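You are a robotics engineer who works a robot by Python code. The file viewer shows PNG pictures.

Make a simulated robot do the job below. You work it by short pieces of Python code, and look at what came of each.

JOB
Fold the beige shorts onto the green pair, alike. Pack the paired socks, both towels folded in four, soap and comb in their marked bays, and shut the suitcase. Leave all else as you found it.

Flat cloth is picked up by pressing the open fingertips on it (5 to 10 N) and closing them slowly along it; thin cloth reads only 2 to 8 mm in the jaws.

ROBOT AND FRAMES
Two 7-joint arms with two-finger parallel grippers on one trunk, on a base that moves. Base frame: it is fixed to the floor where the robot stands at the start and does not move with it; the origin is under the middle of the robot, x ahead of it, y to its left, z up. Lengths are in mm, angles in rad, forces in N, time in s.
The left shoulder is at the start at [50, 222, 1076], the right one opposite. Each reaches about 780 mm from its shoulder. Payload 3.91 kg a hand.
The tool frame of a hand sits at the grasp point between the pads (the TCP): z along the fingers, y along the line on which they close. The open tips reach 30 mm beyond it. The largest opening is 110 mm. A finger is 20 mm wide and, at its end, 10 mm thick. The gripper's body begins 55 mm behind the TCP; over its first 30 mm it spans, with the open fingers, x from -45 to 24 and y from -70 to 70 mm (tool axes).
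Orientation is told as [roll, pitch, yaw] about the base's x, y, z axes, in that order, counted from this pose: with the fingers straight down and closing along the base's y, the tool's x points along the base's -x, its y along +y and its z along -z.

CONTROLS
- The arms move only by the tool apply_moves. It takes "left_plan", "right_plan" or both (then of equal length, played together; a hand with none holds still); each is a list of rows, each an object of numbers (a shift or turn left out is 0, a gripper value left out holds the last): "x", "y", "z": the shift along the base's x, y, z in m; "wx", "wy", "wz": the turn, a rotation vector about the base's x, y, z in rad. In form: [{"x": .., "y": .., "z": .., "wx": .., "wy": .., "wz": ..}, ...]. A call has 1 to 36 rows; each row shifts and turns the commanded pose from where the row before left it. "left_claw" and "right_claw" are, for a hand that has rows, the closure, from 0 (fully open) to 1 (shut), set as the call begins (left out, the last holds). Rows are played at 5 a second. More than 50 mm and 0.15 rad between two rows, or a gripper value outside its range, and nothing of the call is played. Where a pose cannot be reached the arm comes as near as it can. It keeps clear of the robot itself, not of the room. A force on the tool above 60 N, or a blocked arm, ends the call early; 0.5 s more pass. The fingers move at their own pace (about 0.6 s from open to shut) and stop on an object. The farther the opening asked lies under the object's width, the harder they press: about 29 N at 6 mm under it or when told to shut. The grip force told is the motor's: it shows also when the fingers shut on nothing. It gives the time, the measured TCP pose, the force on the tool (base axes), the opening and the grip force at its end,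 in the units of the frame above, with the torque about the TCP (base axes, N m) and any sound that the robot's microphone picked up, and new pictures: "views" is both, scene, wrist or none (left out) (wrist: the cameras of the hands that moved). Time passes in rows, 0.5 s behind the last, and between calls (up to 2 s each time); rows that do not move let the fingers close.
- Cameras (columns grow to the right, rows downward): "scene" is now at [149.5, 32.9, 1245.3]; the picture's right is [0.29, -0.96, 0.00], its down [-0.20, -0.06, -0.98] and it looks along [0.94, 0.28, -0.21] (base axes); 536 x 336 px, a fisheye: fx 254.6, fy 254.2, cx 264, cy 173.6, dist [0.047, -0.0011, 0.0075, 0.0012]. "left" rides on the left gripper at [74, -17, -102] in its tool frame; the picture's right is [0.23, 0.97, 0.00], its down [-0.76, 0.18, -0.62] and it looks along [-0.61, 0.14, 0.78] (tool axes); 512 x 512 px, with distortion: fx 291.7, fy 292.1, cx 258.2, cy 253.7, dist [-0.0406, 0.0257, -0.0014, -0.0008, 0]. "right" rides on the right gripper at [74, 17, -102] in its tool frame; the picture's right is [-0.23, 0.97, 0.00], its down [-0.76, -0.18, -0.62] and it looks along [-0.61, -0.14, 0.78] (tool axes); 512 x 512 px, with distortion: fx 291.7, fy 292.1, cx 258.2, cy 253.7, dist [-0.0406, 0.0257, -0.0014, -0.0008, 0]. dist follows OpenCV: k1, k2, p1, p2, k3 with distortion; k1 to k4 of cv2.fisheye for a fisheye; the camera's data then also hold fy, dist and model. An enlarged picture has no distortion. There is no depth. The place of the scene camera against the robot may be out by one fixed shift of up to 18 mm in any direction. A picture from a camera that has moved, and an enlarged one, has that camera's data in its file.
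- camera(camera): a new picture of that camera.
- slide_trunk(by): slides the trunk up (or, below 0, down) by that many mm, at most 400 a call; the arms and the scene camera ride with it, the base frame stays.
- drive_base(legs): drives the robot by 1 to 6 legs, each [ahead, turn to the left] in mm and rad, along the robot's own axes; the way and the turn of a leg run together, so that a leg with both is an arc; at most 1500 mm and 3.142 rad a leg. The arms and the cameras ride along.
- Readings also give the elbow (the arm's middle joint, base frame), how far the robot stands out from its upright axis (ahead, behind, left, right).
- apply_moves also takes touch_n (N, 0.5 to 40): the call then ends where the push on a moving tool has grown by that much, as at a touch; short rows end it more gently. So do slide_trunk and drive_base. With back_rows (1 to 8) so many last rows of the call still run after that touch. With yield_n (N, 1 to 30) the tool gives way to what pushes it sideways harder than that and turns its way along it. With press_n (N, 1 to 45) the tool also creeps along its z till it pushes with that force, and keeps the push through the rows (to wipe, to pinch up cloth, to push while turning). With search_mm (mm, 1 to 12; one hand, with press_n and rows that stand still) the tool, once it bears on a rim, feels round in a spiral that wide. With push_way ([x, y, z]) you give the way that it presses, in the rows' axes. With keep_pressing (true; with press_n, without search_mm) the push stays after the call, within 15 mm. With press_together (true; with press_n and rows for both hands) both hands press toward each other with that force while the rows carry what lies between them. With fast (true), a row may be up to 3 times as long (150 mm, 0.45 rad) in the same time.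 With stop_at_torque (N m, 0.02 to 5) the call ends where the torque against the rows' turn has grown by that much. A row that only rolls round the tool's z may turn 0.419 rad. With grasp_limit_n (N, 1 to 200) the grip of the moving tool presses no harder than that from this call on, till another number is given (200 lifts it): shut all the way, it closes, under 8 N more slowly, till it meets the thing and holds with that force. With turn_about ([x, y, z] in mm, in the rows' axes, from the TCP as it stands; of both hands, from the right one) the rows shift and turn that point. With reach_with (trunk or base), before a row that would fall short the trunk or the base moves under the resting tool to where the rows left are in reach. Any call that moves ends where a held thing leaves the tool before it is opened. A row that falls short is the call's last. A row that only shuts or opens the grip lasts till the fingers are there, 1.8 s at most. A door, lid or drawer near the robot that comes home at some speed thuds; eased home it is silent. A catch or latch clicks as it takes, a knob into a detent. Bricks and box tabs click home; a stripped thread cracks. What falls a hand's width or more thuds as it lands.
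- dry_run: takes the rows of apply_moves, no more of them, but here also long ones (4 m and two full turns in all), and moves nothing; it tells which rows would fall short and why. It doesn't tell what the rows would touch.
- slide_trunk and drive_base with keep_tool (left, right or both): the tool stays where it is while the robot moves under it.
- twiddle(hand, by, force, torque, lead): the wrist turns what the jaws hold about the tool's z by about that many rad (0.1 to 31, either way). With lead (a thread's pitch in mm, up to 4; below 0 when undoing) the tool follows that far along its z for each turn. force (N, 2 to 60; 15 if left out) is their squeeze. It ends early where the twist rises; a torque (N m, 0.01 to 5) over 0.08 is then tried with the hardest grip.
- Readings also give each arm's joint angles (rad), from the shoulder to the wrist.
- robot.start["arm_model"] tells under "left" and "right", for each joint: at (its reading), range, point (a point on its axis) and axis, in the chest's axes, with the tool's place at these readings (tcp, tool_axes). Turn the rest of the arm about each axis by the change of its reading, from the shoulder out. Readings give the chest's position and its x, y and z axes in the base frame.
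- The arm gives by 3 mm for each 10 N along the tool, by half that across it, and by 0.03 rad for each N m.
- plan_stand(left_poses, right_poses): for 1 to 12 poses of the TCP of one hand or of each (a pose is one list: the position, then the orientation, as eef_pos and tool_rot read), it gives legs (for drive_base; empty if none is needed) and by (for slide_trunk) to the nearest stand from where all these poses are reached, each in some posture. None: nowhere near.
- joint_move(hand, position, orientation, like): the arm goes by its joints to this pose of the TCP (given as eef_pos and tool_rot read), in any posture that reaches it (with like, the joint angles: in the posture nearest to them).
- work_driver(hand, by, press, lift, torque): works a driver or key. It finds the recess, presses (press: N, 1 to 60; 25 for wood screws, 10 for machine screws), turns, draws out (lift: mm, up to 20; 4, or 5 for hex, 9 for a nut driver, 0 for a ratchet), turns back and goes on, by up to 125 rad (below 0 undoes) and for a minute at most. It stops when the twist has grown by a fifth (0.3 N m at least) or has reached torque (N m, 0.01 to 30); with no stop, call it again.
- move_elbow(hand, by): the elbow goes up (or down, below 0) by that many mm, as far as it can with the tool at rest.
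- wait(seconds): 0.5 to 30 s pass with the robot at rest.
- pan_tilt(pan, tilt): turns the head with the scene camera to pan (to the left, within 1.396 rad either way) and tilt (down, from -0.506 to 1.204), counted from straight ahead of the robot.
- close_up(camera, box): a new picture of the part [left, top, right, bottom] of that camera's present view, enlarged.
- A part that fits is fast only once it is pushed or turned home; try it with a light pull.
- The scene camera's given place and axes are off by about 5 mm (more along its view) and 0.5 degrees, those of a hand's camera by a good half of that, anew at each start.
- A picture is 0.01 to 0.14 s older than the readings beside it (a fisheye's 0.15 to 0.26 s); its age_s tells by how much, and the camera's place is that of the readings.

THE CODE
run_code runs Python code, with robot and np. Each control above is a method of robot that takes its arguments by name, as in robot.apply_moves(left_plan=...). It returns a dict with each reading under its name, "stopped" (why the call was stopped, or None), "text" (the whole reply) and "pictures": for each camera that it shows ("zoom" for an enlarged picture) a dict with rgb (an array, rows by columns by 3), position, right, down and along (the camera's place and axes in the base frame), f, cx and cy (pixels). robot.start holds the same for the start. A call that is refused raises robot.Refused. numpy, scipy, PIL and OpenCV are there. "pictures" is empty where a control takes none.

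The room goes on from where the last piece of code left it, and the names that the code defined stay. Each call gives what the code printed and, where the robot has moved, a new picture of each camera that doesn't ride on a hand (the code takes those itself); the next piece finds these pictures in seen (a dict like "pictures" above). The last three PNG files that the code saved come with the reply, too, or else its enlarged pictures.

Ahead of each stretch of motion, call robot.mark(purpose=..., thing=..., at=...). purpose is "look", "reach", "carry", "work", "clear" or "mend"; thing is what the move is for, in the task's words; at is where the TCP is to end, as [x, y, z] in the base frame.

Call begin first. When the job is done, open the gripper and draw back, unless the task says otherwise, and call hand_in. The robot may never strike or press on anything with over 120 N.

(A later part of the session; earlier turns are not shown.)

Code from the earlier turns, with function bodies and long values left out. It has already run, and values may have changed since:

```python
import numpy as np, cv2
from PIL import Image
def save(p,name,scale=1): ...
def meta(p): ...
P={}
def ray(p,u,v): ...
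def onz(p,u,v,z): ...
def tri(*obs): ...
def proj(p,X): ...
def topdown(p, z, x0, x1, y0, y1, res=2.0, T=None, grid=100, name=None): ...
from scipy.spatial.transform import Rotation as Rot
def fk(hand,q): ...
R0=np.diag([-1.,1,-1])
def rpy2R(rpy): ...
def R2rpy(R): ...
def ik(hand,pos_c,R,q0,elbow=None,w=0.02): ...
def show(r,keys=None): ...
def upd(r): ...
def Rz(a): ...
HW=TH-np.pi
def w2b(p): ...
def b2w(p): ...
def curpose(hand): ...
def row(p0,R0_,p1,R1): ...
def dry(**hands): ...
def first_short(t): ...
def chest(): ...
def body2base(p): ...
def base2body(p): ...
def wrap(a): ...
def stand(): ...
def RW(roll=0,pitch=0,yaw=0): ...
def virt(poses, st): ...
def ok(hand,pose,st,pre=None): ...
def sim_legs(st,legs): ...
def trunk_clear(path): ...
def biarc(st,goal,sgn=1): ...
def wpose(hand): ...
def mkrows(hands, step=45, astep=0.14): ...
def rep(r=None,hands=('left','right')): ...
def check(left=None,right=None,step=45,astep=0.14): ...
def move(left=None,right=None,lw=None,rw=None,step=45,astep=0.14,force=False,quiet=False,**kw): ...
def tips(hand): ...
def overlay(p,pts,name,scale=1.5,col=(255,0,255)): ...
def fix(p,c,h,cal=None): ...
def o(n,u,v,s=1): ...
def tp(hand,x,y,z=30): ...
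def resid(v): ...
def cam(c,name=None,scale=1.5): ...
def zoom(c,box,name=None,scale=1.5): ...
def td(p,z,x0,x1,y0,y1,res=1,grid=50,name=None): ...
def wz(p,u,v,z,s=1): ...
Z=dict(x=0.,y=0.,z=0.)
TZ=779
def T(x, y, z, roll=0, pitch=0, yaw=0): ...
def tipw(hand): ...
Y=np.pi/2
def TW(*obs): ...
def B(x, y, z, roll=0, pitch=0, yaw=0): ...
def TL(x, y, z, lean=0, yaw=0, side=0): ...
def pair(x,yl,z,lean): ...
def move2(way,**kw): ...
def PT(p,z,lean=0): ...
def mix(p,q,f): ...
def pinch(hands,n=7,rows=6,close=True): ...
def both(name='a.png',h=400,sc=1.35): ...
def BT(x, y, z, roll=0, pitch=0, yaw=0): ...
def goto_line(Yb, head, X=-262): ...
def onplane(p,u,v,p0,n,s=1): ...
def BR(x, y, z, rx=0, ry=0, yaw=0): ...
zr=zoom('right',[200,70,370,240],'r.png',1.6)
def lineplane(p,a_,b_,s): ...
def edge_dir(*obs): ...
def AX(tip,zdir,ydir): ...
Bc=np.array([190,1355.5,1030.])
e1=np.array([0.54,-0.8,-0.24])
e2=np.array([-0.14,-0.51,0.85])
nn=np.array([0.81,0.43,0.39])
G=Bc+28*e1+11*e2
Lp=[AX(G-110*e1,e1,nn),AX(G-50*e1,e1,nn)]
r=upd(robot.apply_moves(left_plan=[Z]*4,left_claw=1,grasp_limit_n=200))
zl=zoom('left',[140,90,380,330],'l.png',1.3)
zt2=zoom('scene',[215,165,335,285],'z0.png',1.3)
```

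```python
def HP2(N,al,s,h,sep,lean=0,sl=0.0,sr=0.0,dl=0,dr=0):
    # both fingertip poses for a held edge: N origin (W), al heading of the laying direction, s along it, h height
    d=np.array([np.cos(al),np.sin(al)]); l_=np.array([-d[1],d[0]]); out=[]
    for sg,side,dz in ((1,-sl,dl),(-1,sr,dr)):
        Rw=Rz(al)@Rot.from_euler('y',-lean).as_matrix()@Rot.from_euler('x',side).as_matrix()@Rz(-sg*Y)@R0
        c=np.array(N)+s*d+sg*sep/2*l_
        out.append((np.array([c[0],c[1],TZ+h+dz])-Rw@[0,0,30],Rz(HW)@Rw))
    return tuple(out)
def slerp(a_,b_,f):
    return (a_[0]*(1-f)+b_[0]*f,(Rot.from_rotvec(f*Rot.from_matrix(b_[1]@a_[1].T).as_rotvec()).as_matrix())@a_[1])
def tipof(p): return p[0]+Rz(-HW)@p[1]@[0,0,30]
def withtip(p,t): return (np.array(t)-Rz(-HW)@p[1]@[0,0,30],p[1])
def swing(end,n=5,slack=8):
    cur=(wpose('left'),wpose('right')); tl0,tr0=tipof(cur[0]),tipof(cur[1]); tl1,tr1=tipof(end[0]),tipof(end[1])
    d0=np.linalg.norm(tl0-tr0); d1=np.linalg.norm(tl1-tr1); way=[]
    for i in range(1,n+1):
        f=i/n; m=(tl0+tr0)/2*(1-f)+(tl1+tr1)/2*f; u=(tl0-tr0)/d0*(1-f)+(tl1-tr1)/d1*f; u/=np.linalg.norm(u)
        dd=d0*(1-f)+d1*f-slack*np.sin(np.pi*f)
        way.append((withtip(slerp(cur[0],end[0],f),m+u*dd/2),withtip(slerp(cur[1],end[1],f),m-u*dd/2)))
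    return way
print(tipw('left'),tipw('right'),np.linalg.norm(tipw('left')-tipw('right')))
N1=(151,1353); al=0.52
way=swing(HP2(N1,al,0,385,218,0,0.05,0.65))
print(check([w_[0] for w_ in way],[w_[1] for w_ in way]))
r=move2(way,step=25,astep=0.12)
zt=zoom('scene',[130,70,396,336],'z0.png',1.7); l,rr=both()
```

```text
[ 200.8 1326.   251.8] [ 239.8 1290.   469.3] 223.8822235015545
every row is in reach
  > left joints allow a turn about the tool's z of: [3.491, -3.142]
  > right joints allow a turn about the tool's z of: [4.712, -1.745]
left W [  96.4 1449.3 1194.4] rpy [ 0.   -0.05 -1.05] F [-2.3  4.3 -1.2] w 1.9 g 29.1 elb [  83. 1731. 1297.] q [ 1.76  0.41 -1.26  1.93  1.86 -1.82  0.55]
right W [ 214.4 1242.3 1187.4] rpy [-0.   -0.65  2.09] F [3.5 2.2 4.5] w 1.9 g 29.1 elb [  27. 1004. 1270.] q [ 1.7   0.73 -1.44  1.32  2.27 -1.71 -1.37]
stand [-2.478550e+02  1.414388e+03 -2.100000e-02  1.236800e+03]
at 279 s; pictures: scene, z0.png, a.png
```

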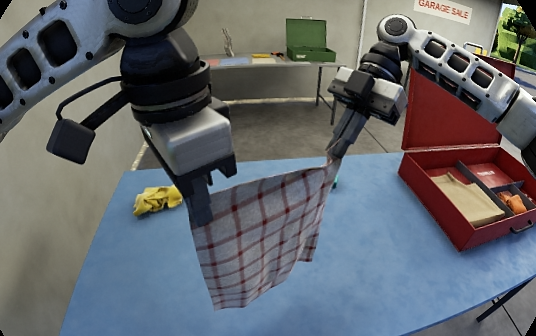

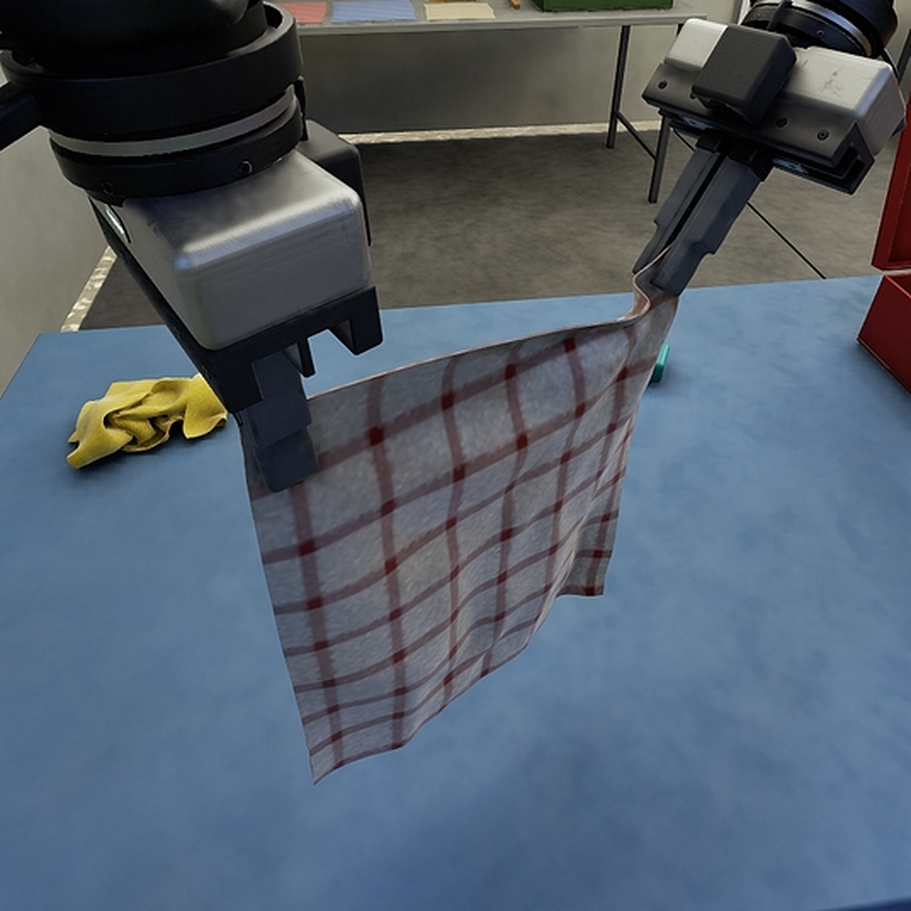

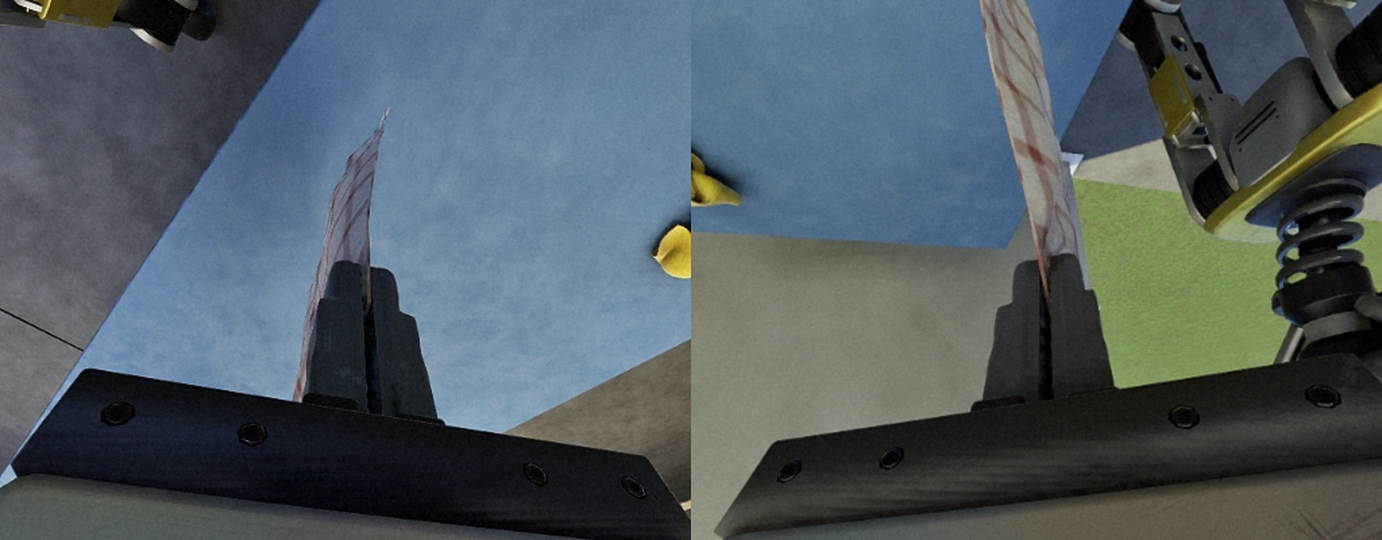

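```python
zk=zoom('scene',[295,120,365,190],'z0.png',1.5)
p0=w2b([N1[0],N1[1],1000]); nrm=Rz(HW)@[np.cos(al),np.sin(al),0]
def sl_(q): 
    d=np.array([np.cos(al),np.sin(al)]); v=np.array(q[:2])-N1; return np.round([v@d,v@[-d[1],d[0]],q[2]-TZ],1)
for nme,uv in [('BL',(314,783)),('BR',(603,595)),('top',(310,397)),('top2',(500,343)),('kink',(632,318)),('redge',(650,380))]:
    print(nme,sl_(onplane(zt,*uv,p0,nrm,1.7)))
print('BL tri',sl_(TW((zt,314,783,1.7),(l,388,108,1.35))[0]))
```

```text
BL [ -0.  128.6 128.3]
BR [  -0.  -125.8   85.7]
top [ -0.   90.5 414.6]
top2 [ -0.   -3.4 397.2]
kink [  0.  -98.2 371.1]
redge [   0.  -127.3  312.1]
BL tri [ 31.4 120.9  54.4]
at 281 s; pictures: z0.png
```

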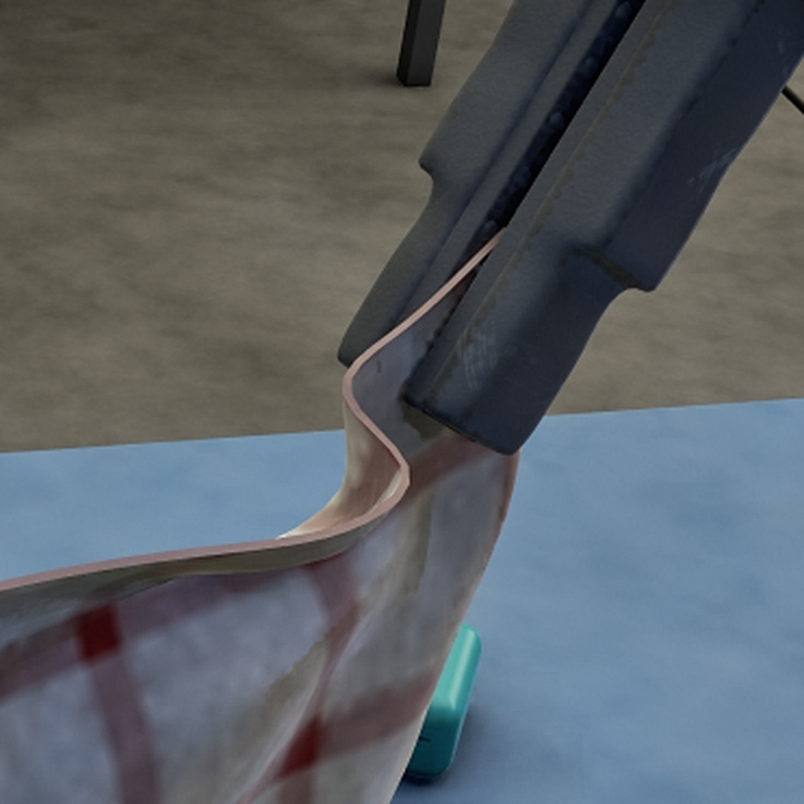

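```python
r=move2([HP2(N1,al,-25,365,231,0,0.05,0.7)],step=10)
zt=zoom('scene',[130,70,396,336],'z0.png',1.7); l,rr=both()
```

```text
> left joints allow a turn about the tool's z of: [3.665, -3.142]
  > right joints allow a turn about the tool's z of: [4.712, -1.745]
left W [  71.5 1441.2 1174. ] rpy [ 0.   -0.05 -1.05] F [ 1.2  1.7 -1.5] w 1.9 g 29.4 elb [  81. 1732. 1304.] q [ 1.8   0.41 -1.34  2.03  1.87 -1.72  0.64]
right W [ 196.  1225.1 1167.1] rpy [-0.  -0.7  2.1] F [0.9 6.3 3.5] w 1.9 g 29.0 elb [   9.  982. 1254.] q [ 1.64  0.82 -1.43  1.41  2.29 -1.69 -1.4 ]
stand [-2.478550e+02  1.414388e+03 -2.100000e-02  1.235900e+03]
at 283 s; pictures: scene, z0.png, a.png
```

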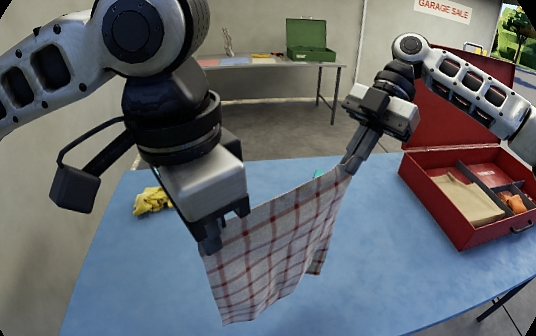

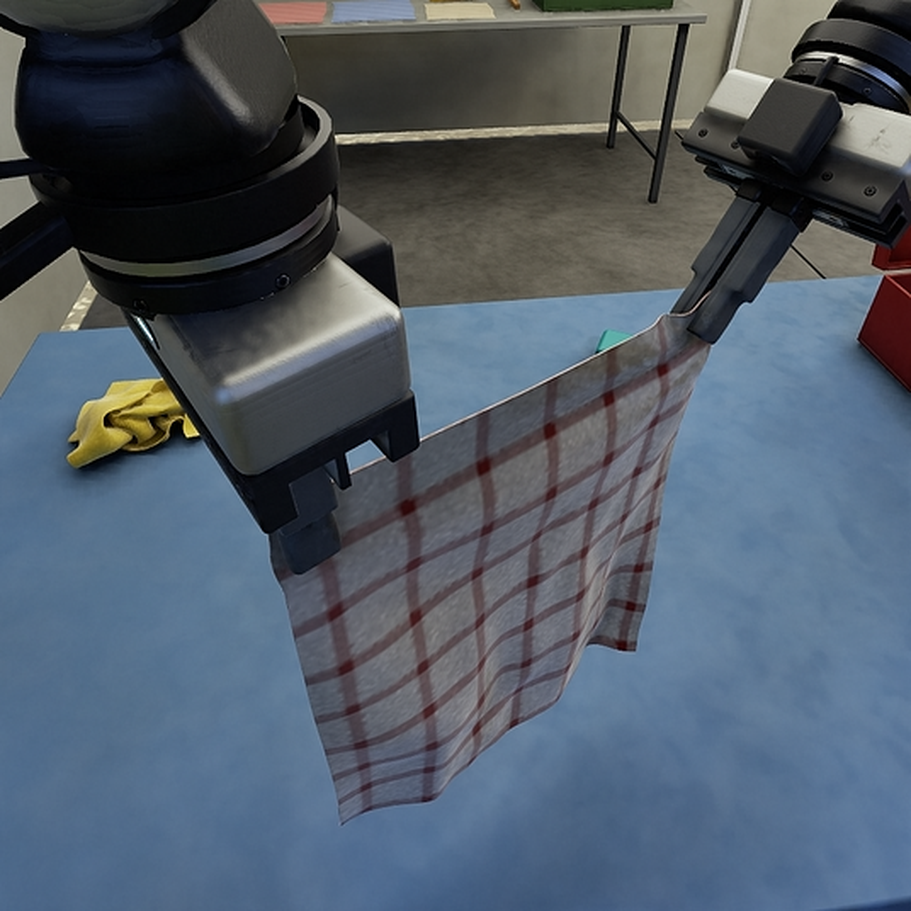

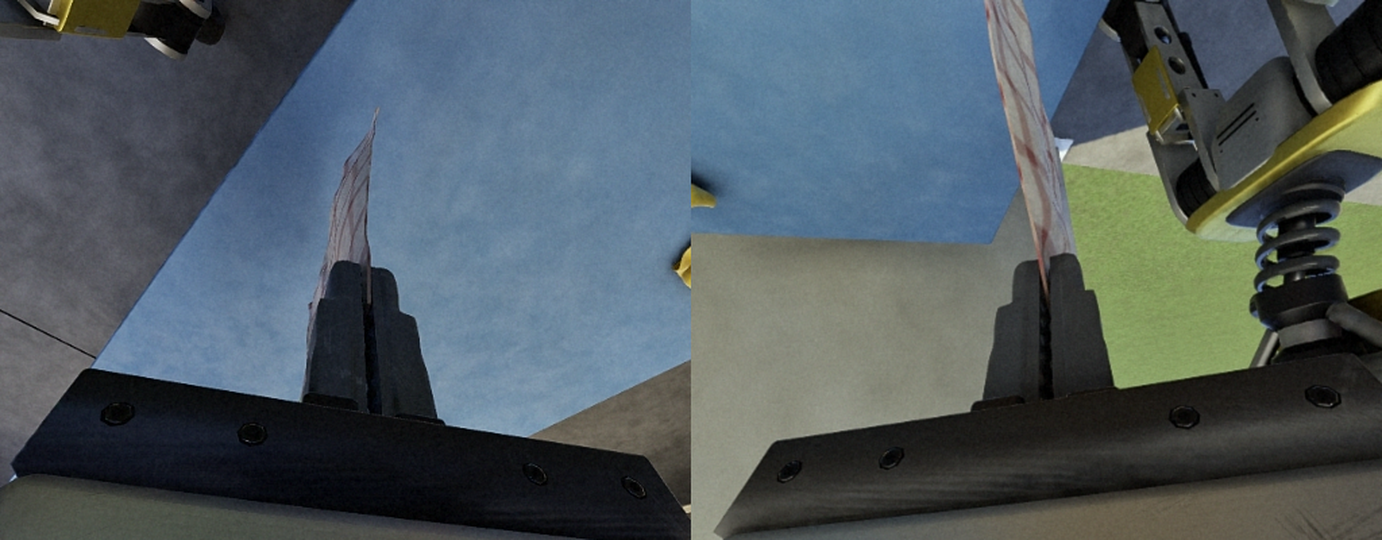

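```python
robot.mark(purpose='work',thing='checked towel, first fold',at=w2b([230,1260,820]).tolist())
way=[HP2(N1,al,s_,h_,230,ln,0.05,0.68) for s_,h_,ln in [(-25,328,0),(15,300,-0.1),(70,262,-0.15),(125,210,-0.15),(170,165,-0.1)]]
r=move2(way,step=20)
zt=zoom('scene',[150,110,376,336],'z0.png',1.7); l,rr=both()
td(zt,781,20,420,1180,1600,0.6,name='t0.png');
```

```text
Traceback (most recent call last):
  File "code91", line 4, in <module>
    r=move2(way,step=20)
  File "code51", line 4, in move2
    def move2(way,**kw): return move([a_ for a_,b_ in way],[b_ for a_,b_ in way],**kw)
                                ~~~~^^^^^^^^^^^^^^^^^^^^^^^^^^^^^^^^^^^^^^^^^^^^^^^^^^
  File "code25", line 39, in move
    raise RuntimeError('NOT MOVED: '+t)
RuntimeError: NOT MOVED: right hand would fall short: row 12, 13, 14, 15, 16, 17 (row 12: joint 4 at its end (1 is at the shoulder); short by 21.0 mm and 0.0 rad; no clear posture reaches the last pose from here; it does with the base 100.0 mm ahead and 0.0 to the left and the trunk moved by -150.0; with reach_with the robot looks for a place from which the rows are in reach)
at 283 s; pictures: scene
```

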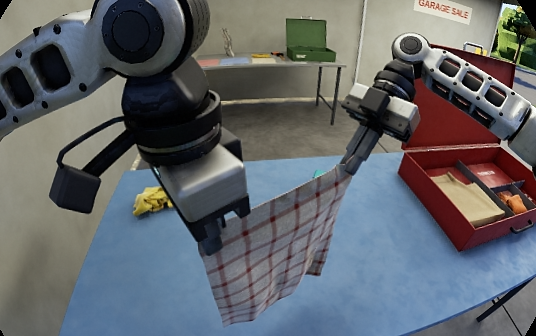

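```python
N1=(125,1315)
way=[HP2(N1,al,s_,h_,230,ln,0.05,0.6) for s_,h_,ln in [(-25,328,0),(15,300,0),(70,262,0.1),(125,210,0.2),(170,165,0.28)]]
way2=[HP2(N1,al,s_,h_,230,ln,0.05,0.5) for s_,h_,ln in [(165,130,0.3),(110,100,0.4),(60,45,0.55),(30,14,0.6)]]
print(check([w_[0] for w_ in way+way2],[w_[1] for w_ in way+way2],40))
r=move2(way,step=20)
zt=zoom('scene',[150,110,376,336],'z0.png',1.7); l,rr=both()
td(zt,781,20,420,1130,1550,0.6,name='t0.png');
```

```text
every row is in reach
  > left joints allow a turn about the tool's z of: [3.491, -3.142]
  > right joints allow a turn about the tool's z of: [5.061, -1.047]
left W [ 207.  1495.8  972.9] rpy [ 0.27 -0.05 -1.07] F [1.2 0.6 1.2] w 1.9 g 28.8 elb [  80. 1752. 1213.] q [ 1.5   0.49 -1.76  1.82  1.18 -1.41  0.35]
right W [ 332.6 1281.8  967.7] rpy [-0.34 -0.58  2.28] F [-1.5  4.6  4.1] w 1.9 g 29.0 elb [  73. 1098. 1167.] q [ 1.32  0.36 -1.45  0.7   2.06 -1.34 -2.  ]
stand [-2.47973e+02  1.41431e+03 -2.10000e-02  1.23560e+03]
at 289 s; pictures: scene, z0.png, a.png, t0.png
```

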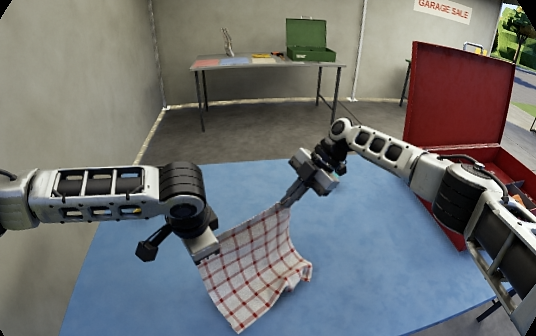

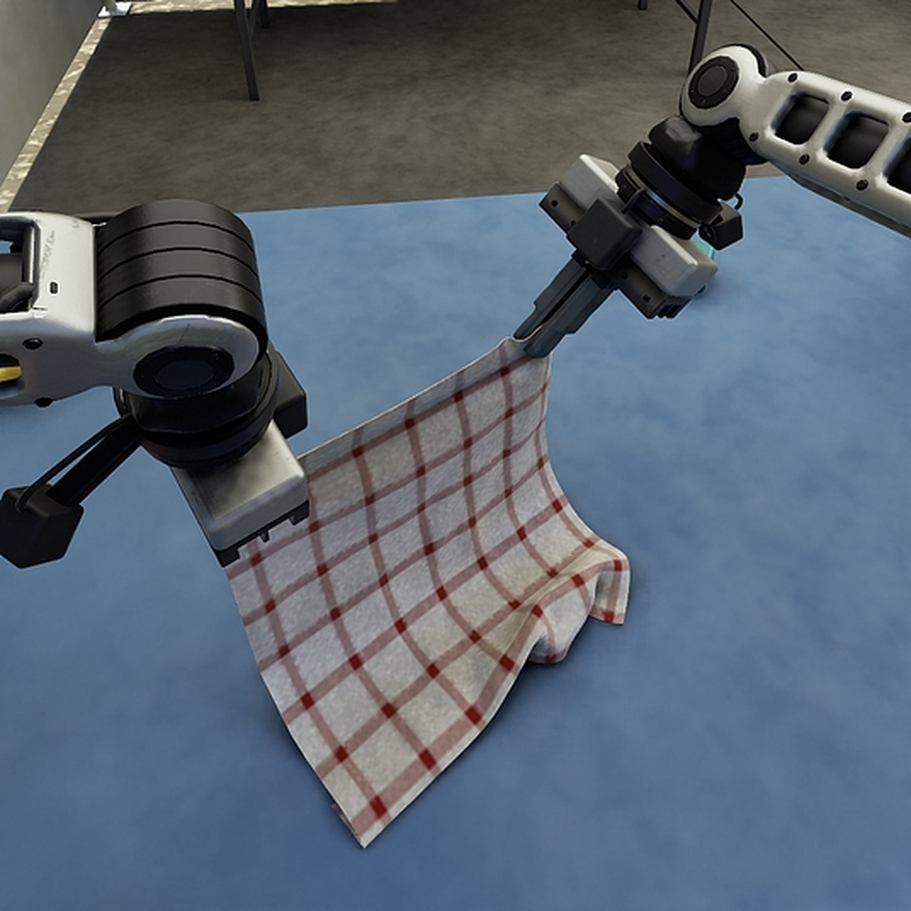

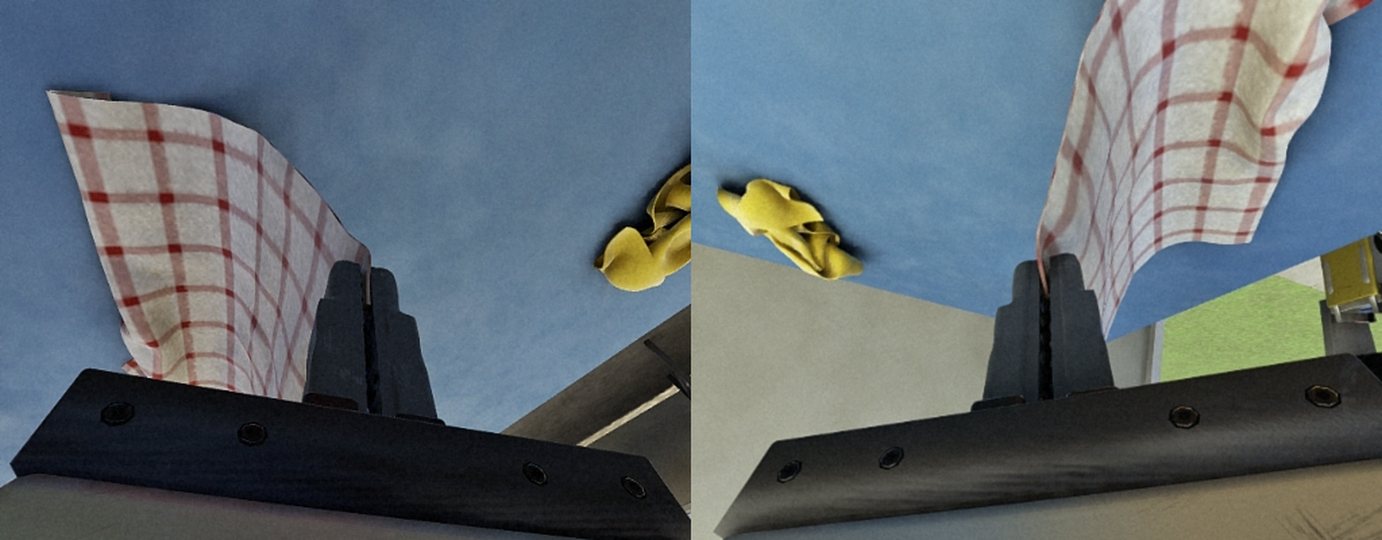

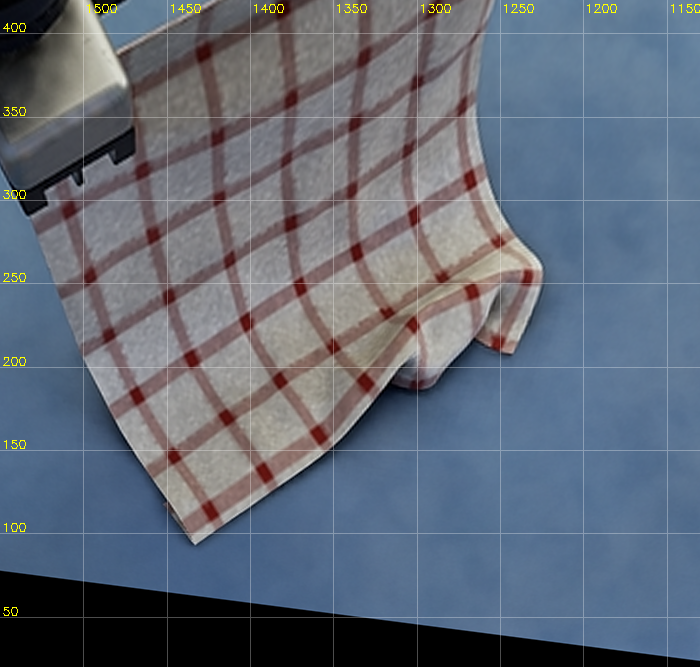

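```python
robot.mark(purpose='mend',thing='checked towel, its tucked lower edge',at=w2b([400,1282,968]).tolist())
r=upd(robot.drive_base(legs=[[70,0.02]])); rep(r)
zt=zoom('scene',[150,110,376,336],'z0.png',1.7); l,rr=both()
```

```text
left W [ 275.4 1504.3  972.5] rpy [ 0.27 -0.05 -1.05] F [1.2 0.5 0.9] w 1.9 g 29.1 elb [ 143. 1758. 1213.] q [ 1.5   0.49 -1.76  1.82  1.18 -1.41  0.35]
right W [ 405.2 1292.4  967.2] rpy [-0.34 -0.58  2.3 ] F [-1.2  4.8  3.4] w 1.9 g 29.1 elb [ 148. 1103. 1167.] q [ 1.32  0.36 -1.45  0.7   2.06 -1.34 -2.  ]
stand [-1.776670e+02  1.413368e+03 -1.000000e-03  1.235500e+03]
at 290 s; pictures: scene, z0.png, a.png
```

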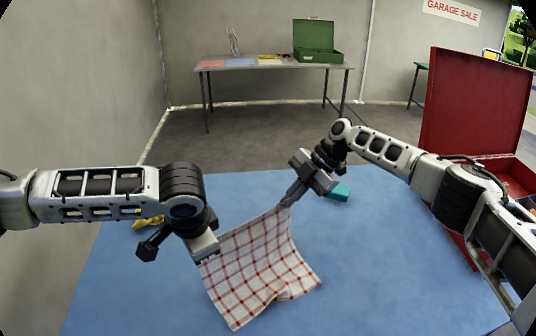

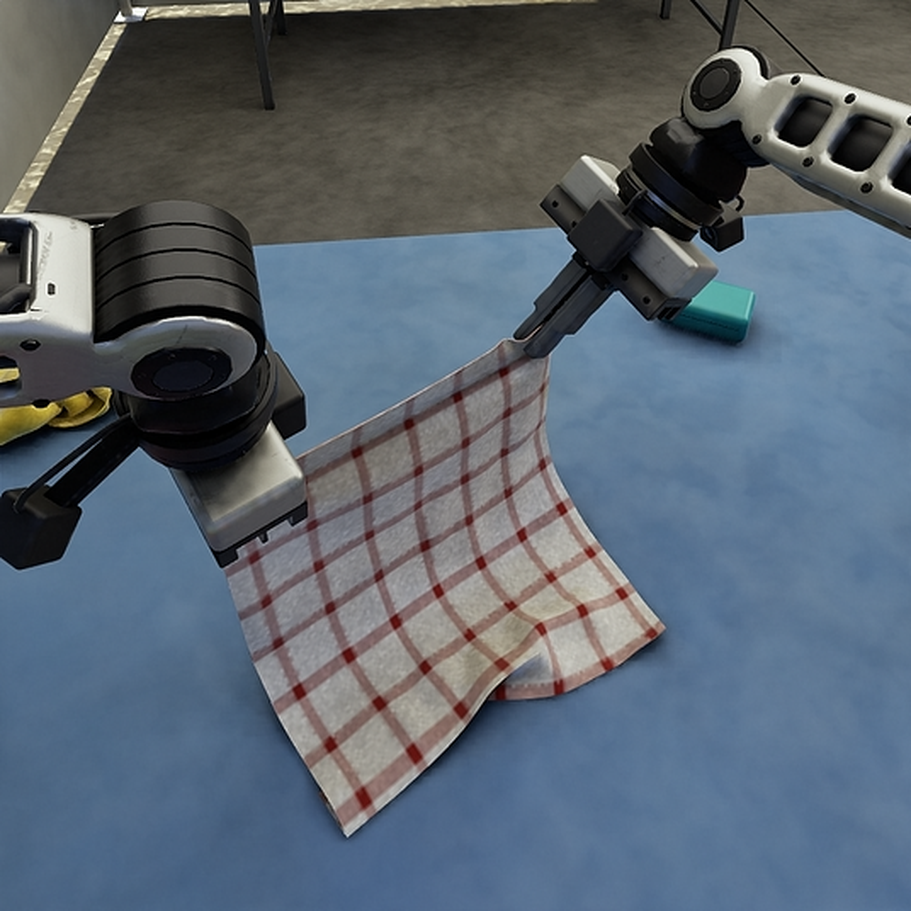

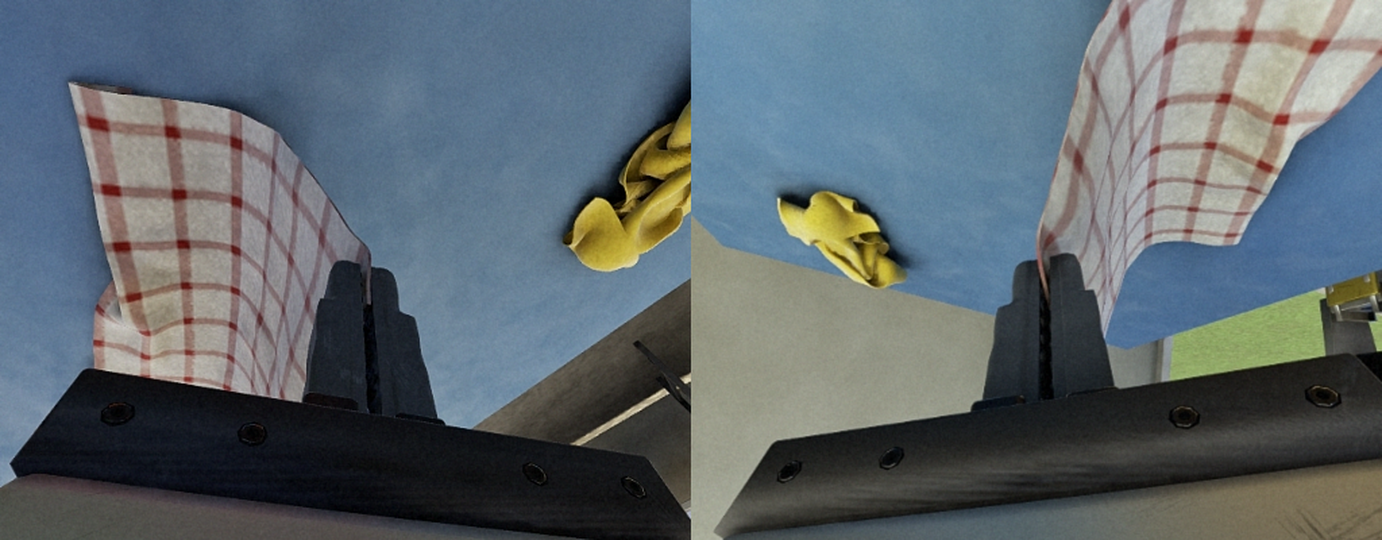

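```python
tl,tr=tipw('left'),tipw('right'); M=(tl+tr)[:2]/2; print(M,np.arctan2(*(tl-tr)[[1,0]])-Y)
al=0.53; N1=tuple(M)
way=[HP2(N1,al,s_,h_,230,ln,0.05,0.62) for s_,h_,ln in [(-10,240,0.25),(-10,318,0.25)]]
r=move2(way,step=25,quiet=True)
r=upd(robot.slide_trunk(by=-100,keep_tool='both')); rep(r)
zt=zoom('scene',[150,40,446,336],'z0.png',1.7); l,rr=both()
```

```text
[ 342.8 1408.8] 0.5454955988038828
left W [ 268.9 1500.2 1127.7] rpy [ 0.25 -0.05 -1.06] F [1.  0.9 0.8] w 1.9 g 29.5 elb [ 131. 1748. 1236.] q [ 1.93  0.45 -1.44  1.69  1.67 -1.82  0.18]
right W [ 395.6 1286.8 1121.9] rpy [-0.31 -0.6   2.28] F [-1.1  5.7  3.8] w 1.9 g 29.5 elb [ 151. 1100. 1190.] q [ 1.75  0.38 -1.38  0.71  2.15 -1.72 -1.7 ]
stand [-1.77687e+02  1.41327e+03 -1.00000e-03  1.13660e+03]
at 295 s; pictures: scene, z0.png, a.png
```

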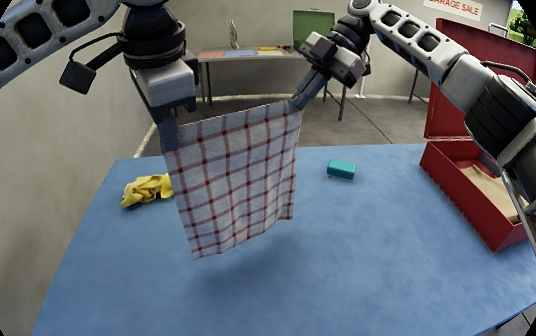

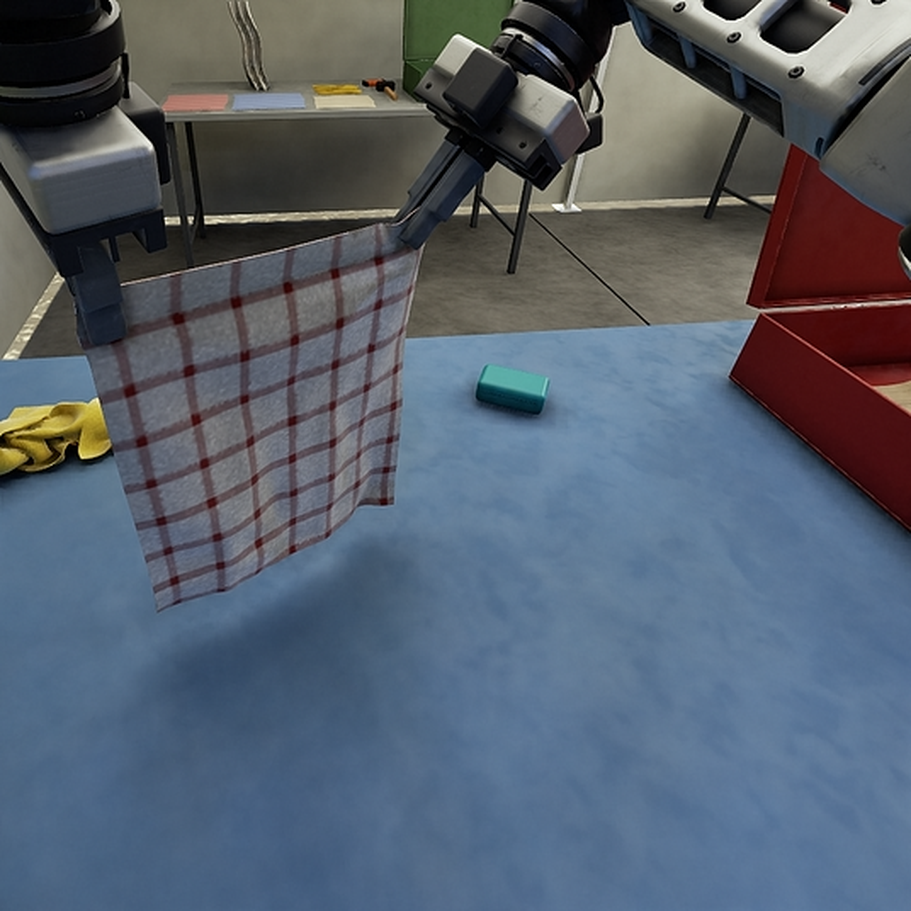

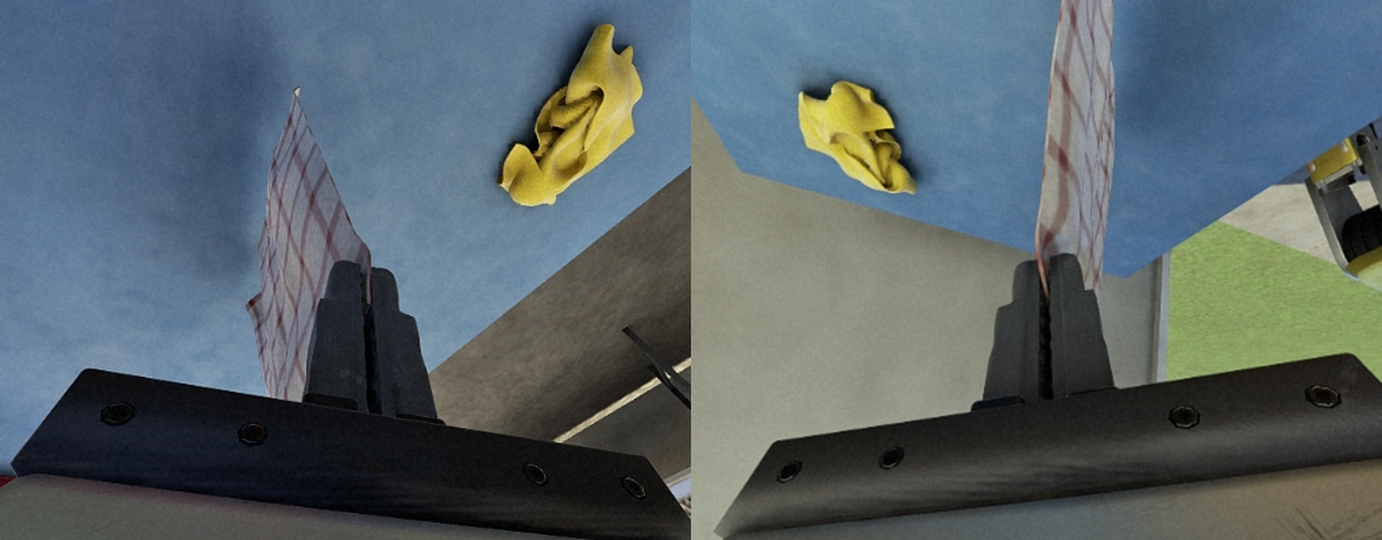

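```python
print('BL',sl_(TW((zt,156,612,1.7),(l,297,88,1.35))[0]),TW((zt,156,612,1.7),(l,297,88,1.35))[1])
print('BR',sl_(TW((zt,394,505,1.7),(l,246,305,1.35))[0]),TW((zt,394,505,1.7),(l,246,305,1.35))[1])
print(tipw('left'),tipw('right'))
P['ly']=zoom('left',[350,0,510,160],'l.png',1.5); P['ry']=zoom('right',[60,40,180,160],'r.png',1.5)
```

```text
BL [  3.2 127.3  39.7] [1.6, 1.6]
BR [ -26.8 -118.1   37.7] [4.6, 4.6]
[ 276.1 1502.6  319.7] [ 392.  1305.   319.3]
at 296 s; pictures: l.png, r.png
```

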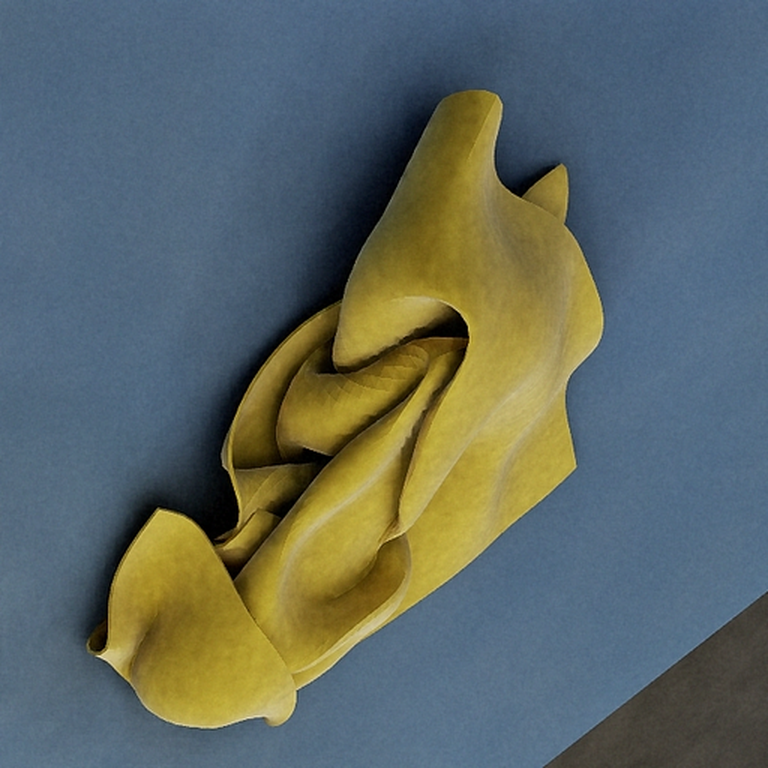

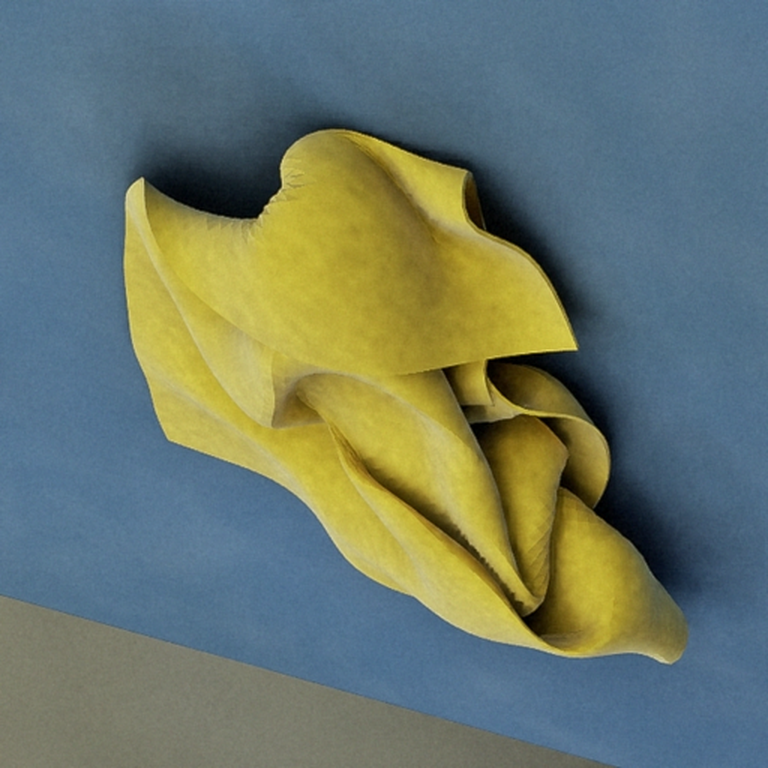

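```python
robot.mark(purpose='work',thing='checked towel, first fold',at=w2b([300,1250,820]).tolist())
way=[HP2(N1,al,s_,h_,230,ln,0.05,0.6) for s_,h_,ln in [(0,286,0.25),(-70,263,0.2),(-130,228,0.15),(-190,183,0.1),(-245,140,0)]]
way2=[HP2(N1,al,s_,h_,230,ln,0.05,0.45) for s_,h_,ln in [(-235,115,-0.15),(-190,88,-0.35),(-145,42,-0.55),(-115,14,-0.6)]]
print(check([w_[0] for w_ in way+way2],[w_[1] for w_ in way+way2],40))
r=move2(way,step=20)
zt=zoom('scene',[150,110,376,336],'z0.png',1.7); l,rr=both()
Image.fromarray(np.hstack([td(l,781,20,420,1130,1550,0.6),td(rr,781,20,420,1130,1550,0.6)])).save('t0.png')
```

```text
right hand would fall short: row 17 (row 17: the arm is stretched; short by 16.0 mm and 0.017 rad; the last pose is in reach with the trunk moved by -100.0 mm; with reach_with the robot looks for a place from which the rows are in reach)
  > left joints allow a turn about the tool's z of: [3.84, -1.92]
  > right joints allow a turn about the tool's z of: [4.712, -1.396]
left W [  73.3 1385.8  948.5] rpy [ 0.01 -0.05 -1.04] F [ 0.9  2.7 -0.5] w 1.9 g 29.4 elb [ 168. 1663. 1157.] q [ 1.65  0.16 -1.62  2.16  1.57 -1.48  0.96]
right W [ 197.7 1171.2  942.4] rpy [ 0.  -0.6  2.1] F [0.2 4.9 6.5] w 1.9 g 29.0 elb [   7.  926. 1116.] q [ 1.42  1.16 -1.5   1.79  2.1  -1.47 -1.52]
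stand [-1.776670e+02  1.413368e+03 -1.000000e-03  1.135600e+03]
at 300 s; pictures: scene, z0.png, a.png, t0.png
```

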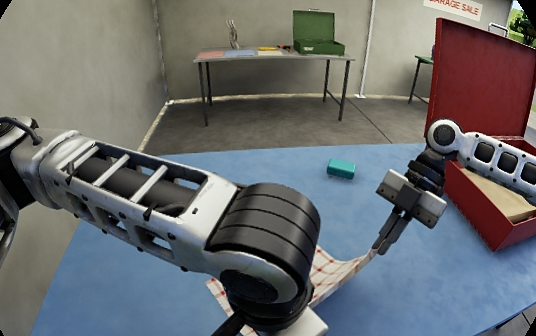

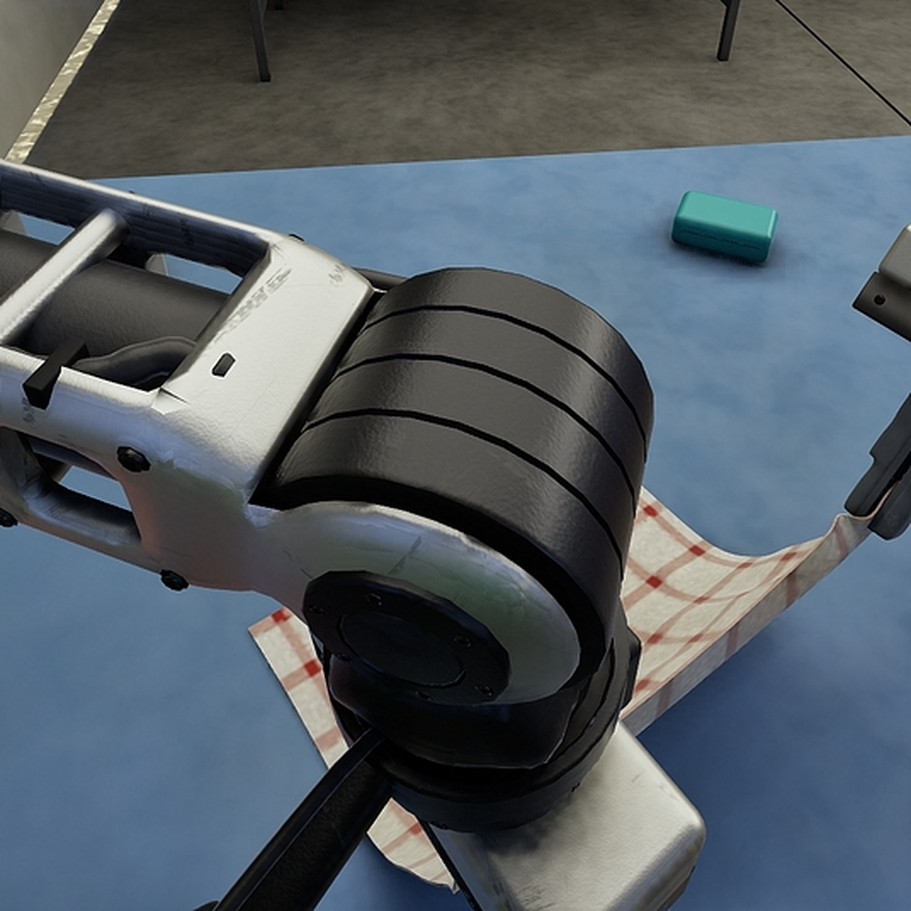

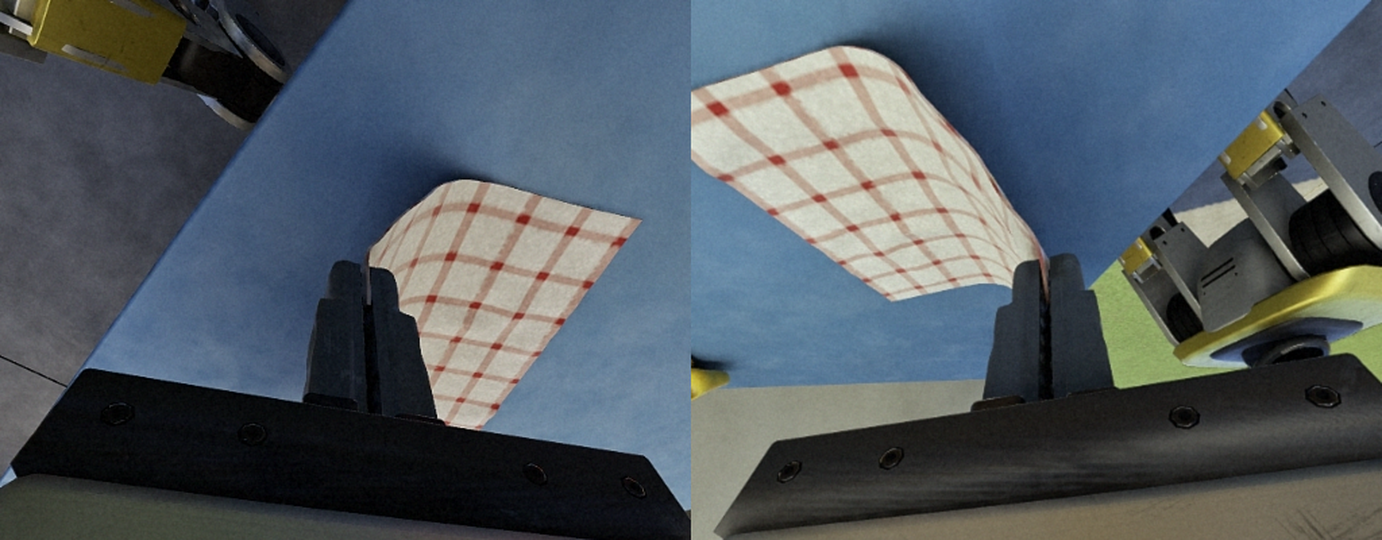

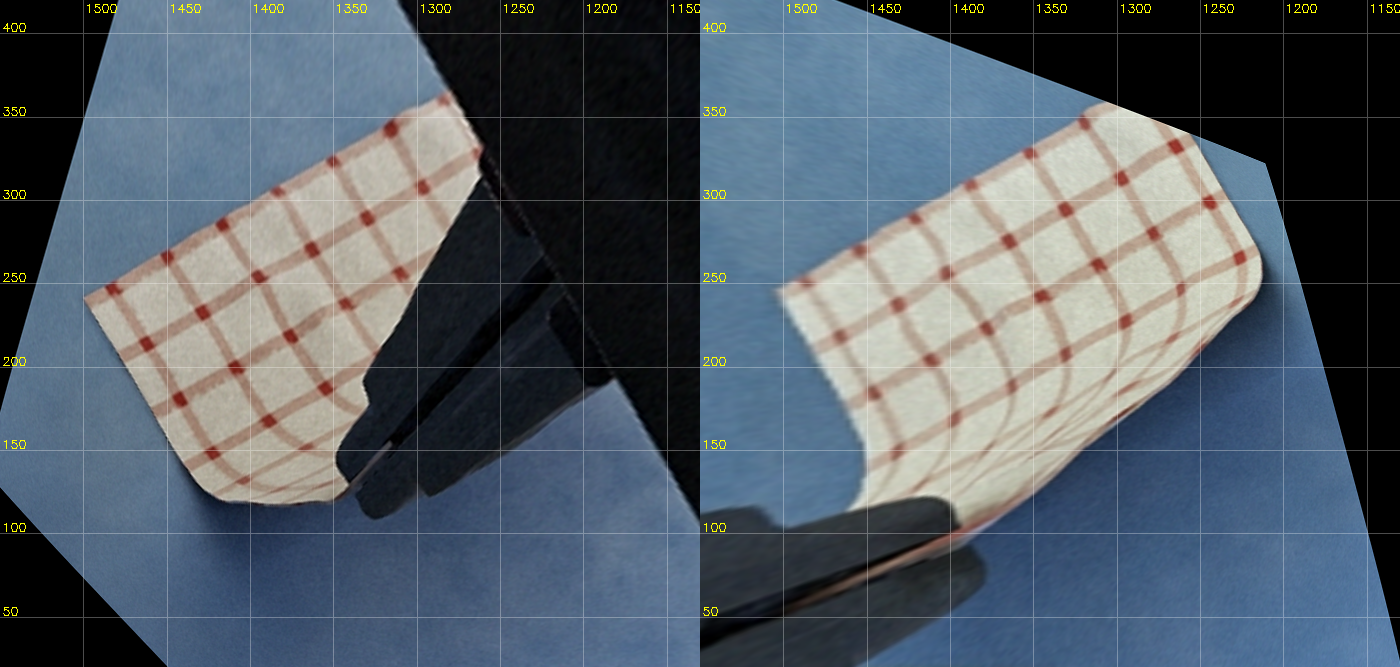

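```python
s0_=stand()
for ds in [40,55,70]:
  for cz in [1135,1060]:
    way=[HP2(N1,al,-245-ds,140,230,0,0.05,0.5)]+[HP2(N1,al,s_-ds,h_,230,ln,0.05,0.35) for s_,h_,ln in [(-215,125,-0.15),(-160,95,-0.3),(-105,45,-0.45),(-72,14,-0.5)]]
    st=(s0_[0],s0_[1],s0_[2],cz)
    print(ds,cz,dry(left=virt([w_[0] for w_ in way],st),right=virt([w_[1] for w_ in way],st))[:150])
```

```text
40 1135 every row is in reach
40 1060 every row is in reach
55 1135 every row is in reach
55 1060 every row is in reach
70 1135 every row is in reach
70 1060 every row is in reach
at 300 s; pictures: scene
```

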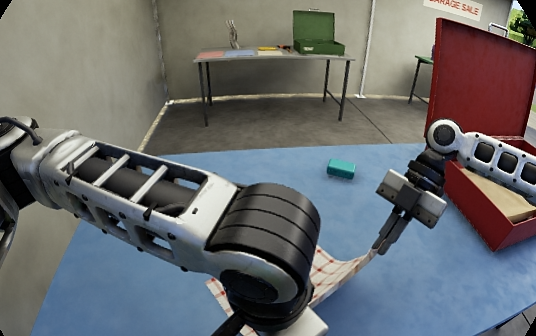

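```python
ds=55
way=[HP2(N1,al,-245-ds,140,230,0,0.05,0.5)]+[HP2(N1,al,s_-ds,h_,230,ln,0.05,0.4) for s_,h_,ln in [(-215,122,-0.15),(-160,92,-0.35),(-115,52,-0.5)]]
r=move2(way,step=18)
zt=zoom('scene',[170,150,356,336],'z0.png',1.5); l,rr=both()
def FR(N,al):
    def Tf(pts):
        d=np.array([np.cos(al),np.sin(al)]); q=pts.copy(); q[:,:2]=np.array(N)+pts[:,:1]*d+pts[:,1:2]*np.array([-d[1],d[0]]); return w2b(q)
    return Tf
def tdf(p,z,s0,s1,l0,l1,res=0.6): return topdown(p,z,s0,s1,l0,l1,res,T=FR(N1,al),grid=50)
Image.fromarray(np.hstack([tdf(x,781,-300,-40,-170,170) for x in (l,rr)])).save('t0.png')
```

```text
> left joints allow a turn about the tool's z of: [3.142, -3.316]
  > right joints allow a turn about the tool's z of: [4.712, -1.571]
left W [ 149.6 1429.8  856.7] rpy [-0.51 -0.04 -1.01] F [ 0.9  2.  -0.8] w 1.9 g 29.2 elb [ 134. 1757. 1061.] q [ 1.3   0.49 -1.61  1.78  1.78 -1.28  0.2 ]
right W [ 271.1 1220.6  855.3] rpy [ 0.54 -0.35  1.9 ] F [-1.9  5.1  4.7] w 1.9 g 29.1 elb [ 136. 1064. 1079.] q [ 1.36  0.51 -1.64  1.07  1.93 -1.79 -1.43]
stand [-1.778050e+02  1.413192e+03 -1.000000e-03  1.135600e+03]
at 304 s; pictures: scene, z0.png, a.png, t0.png
```

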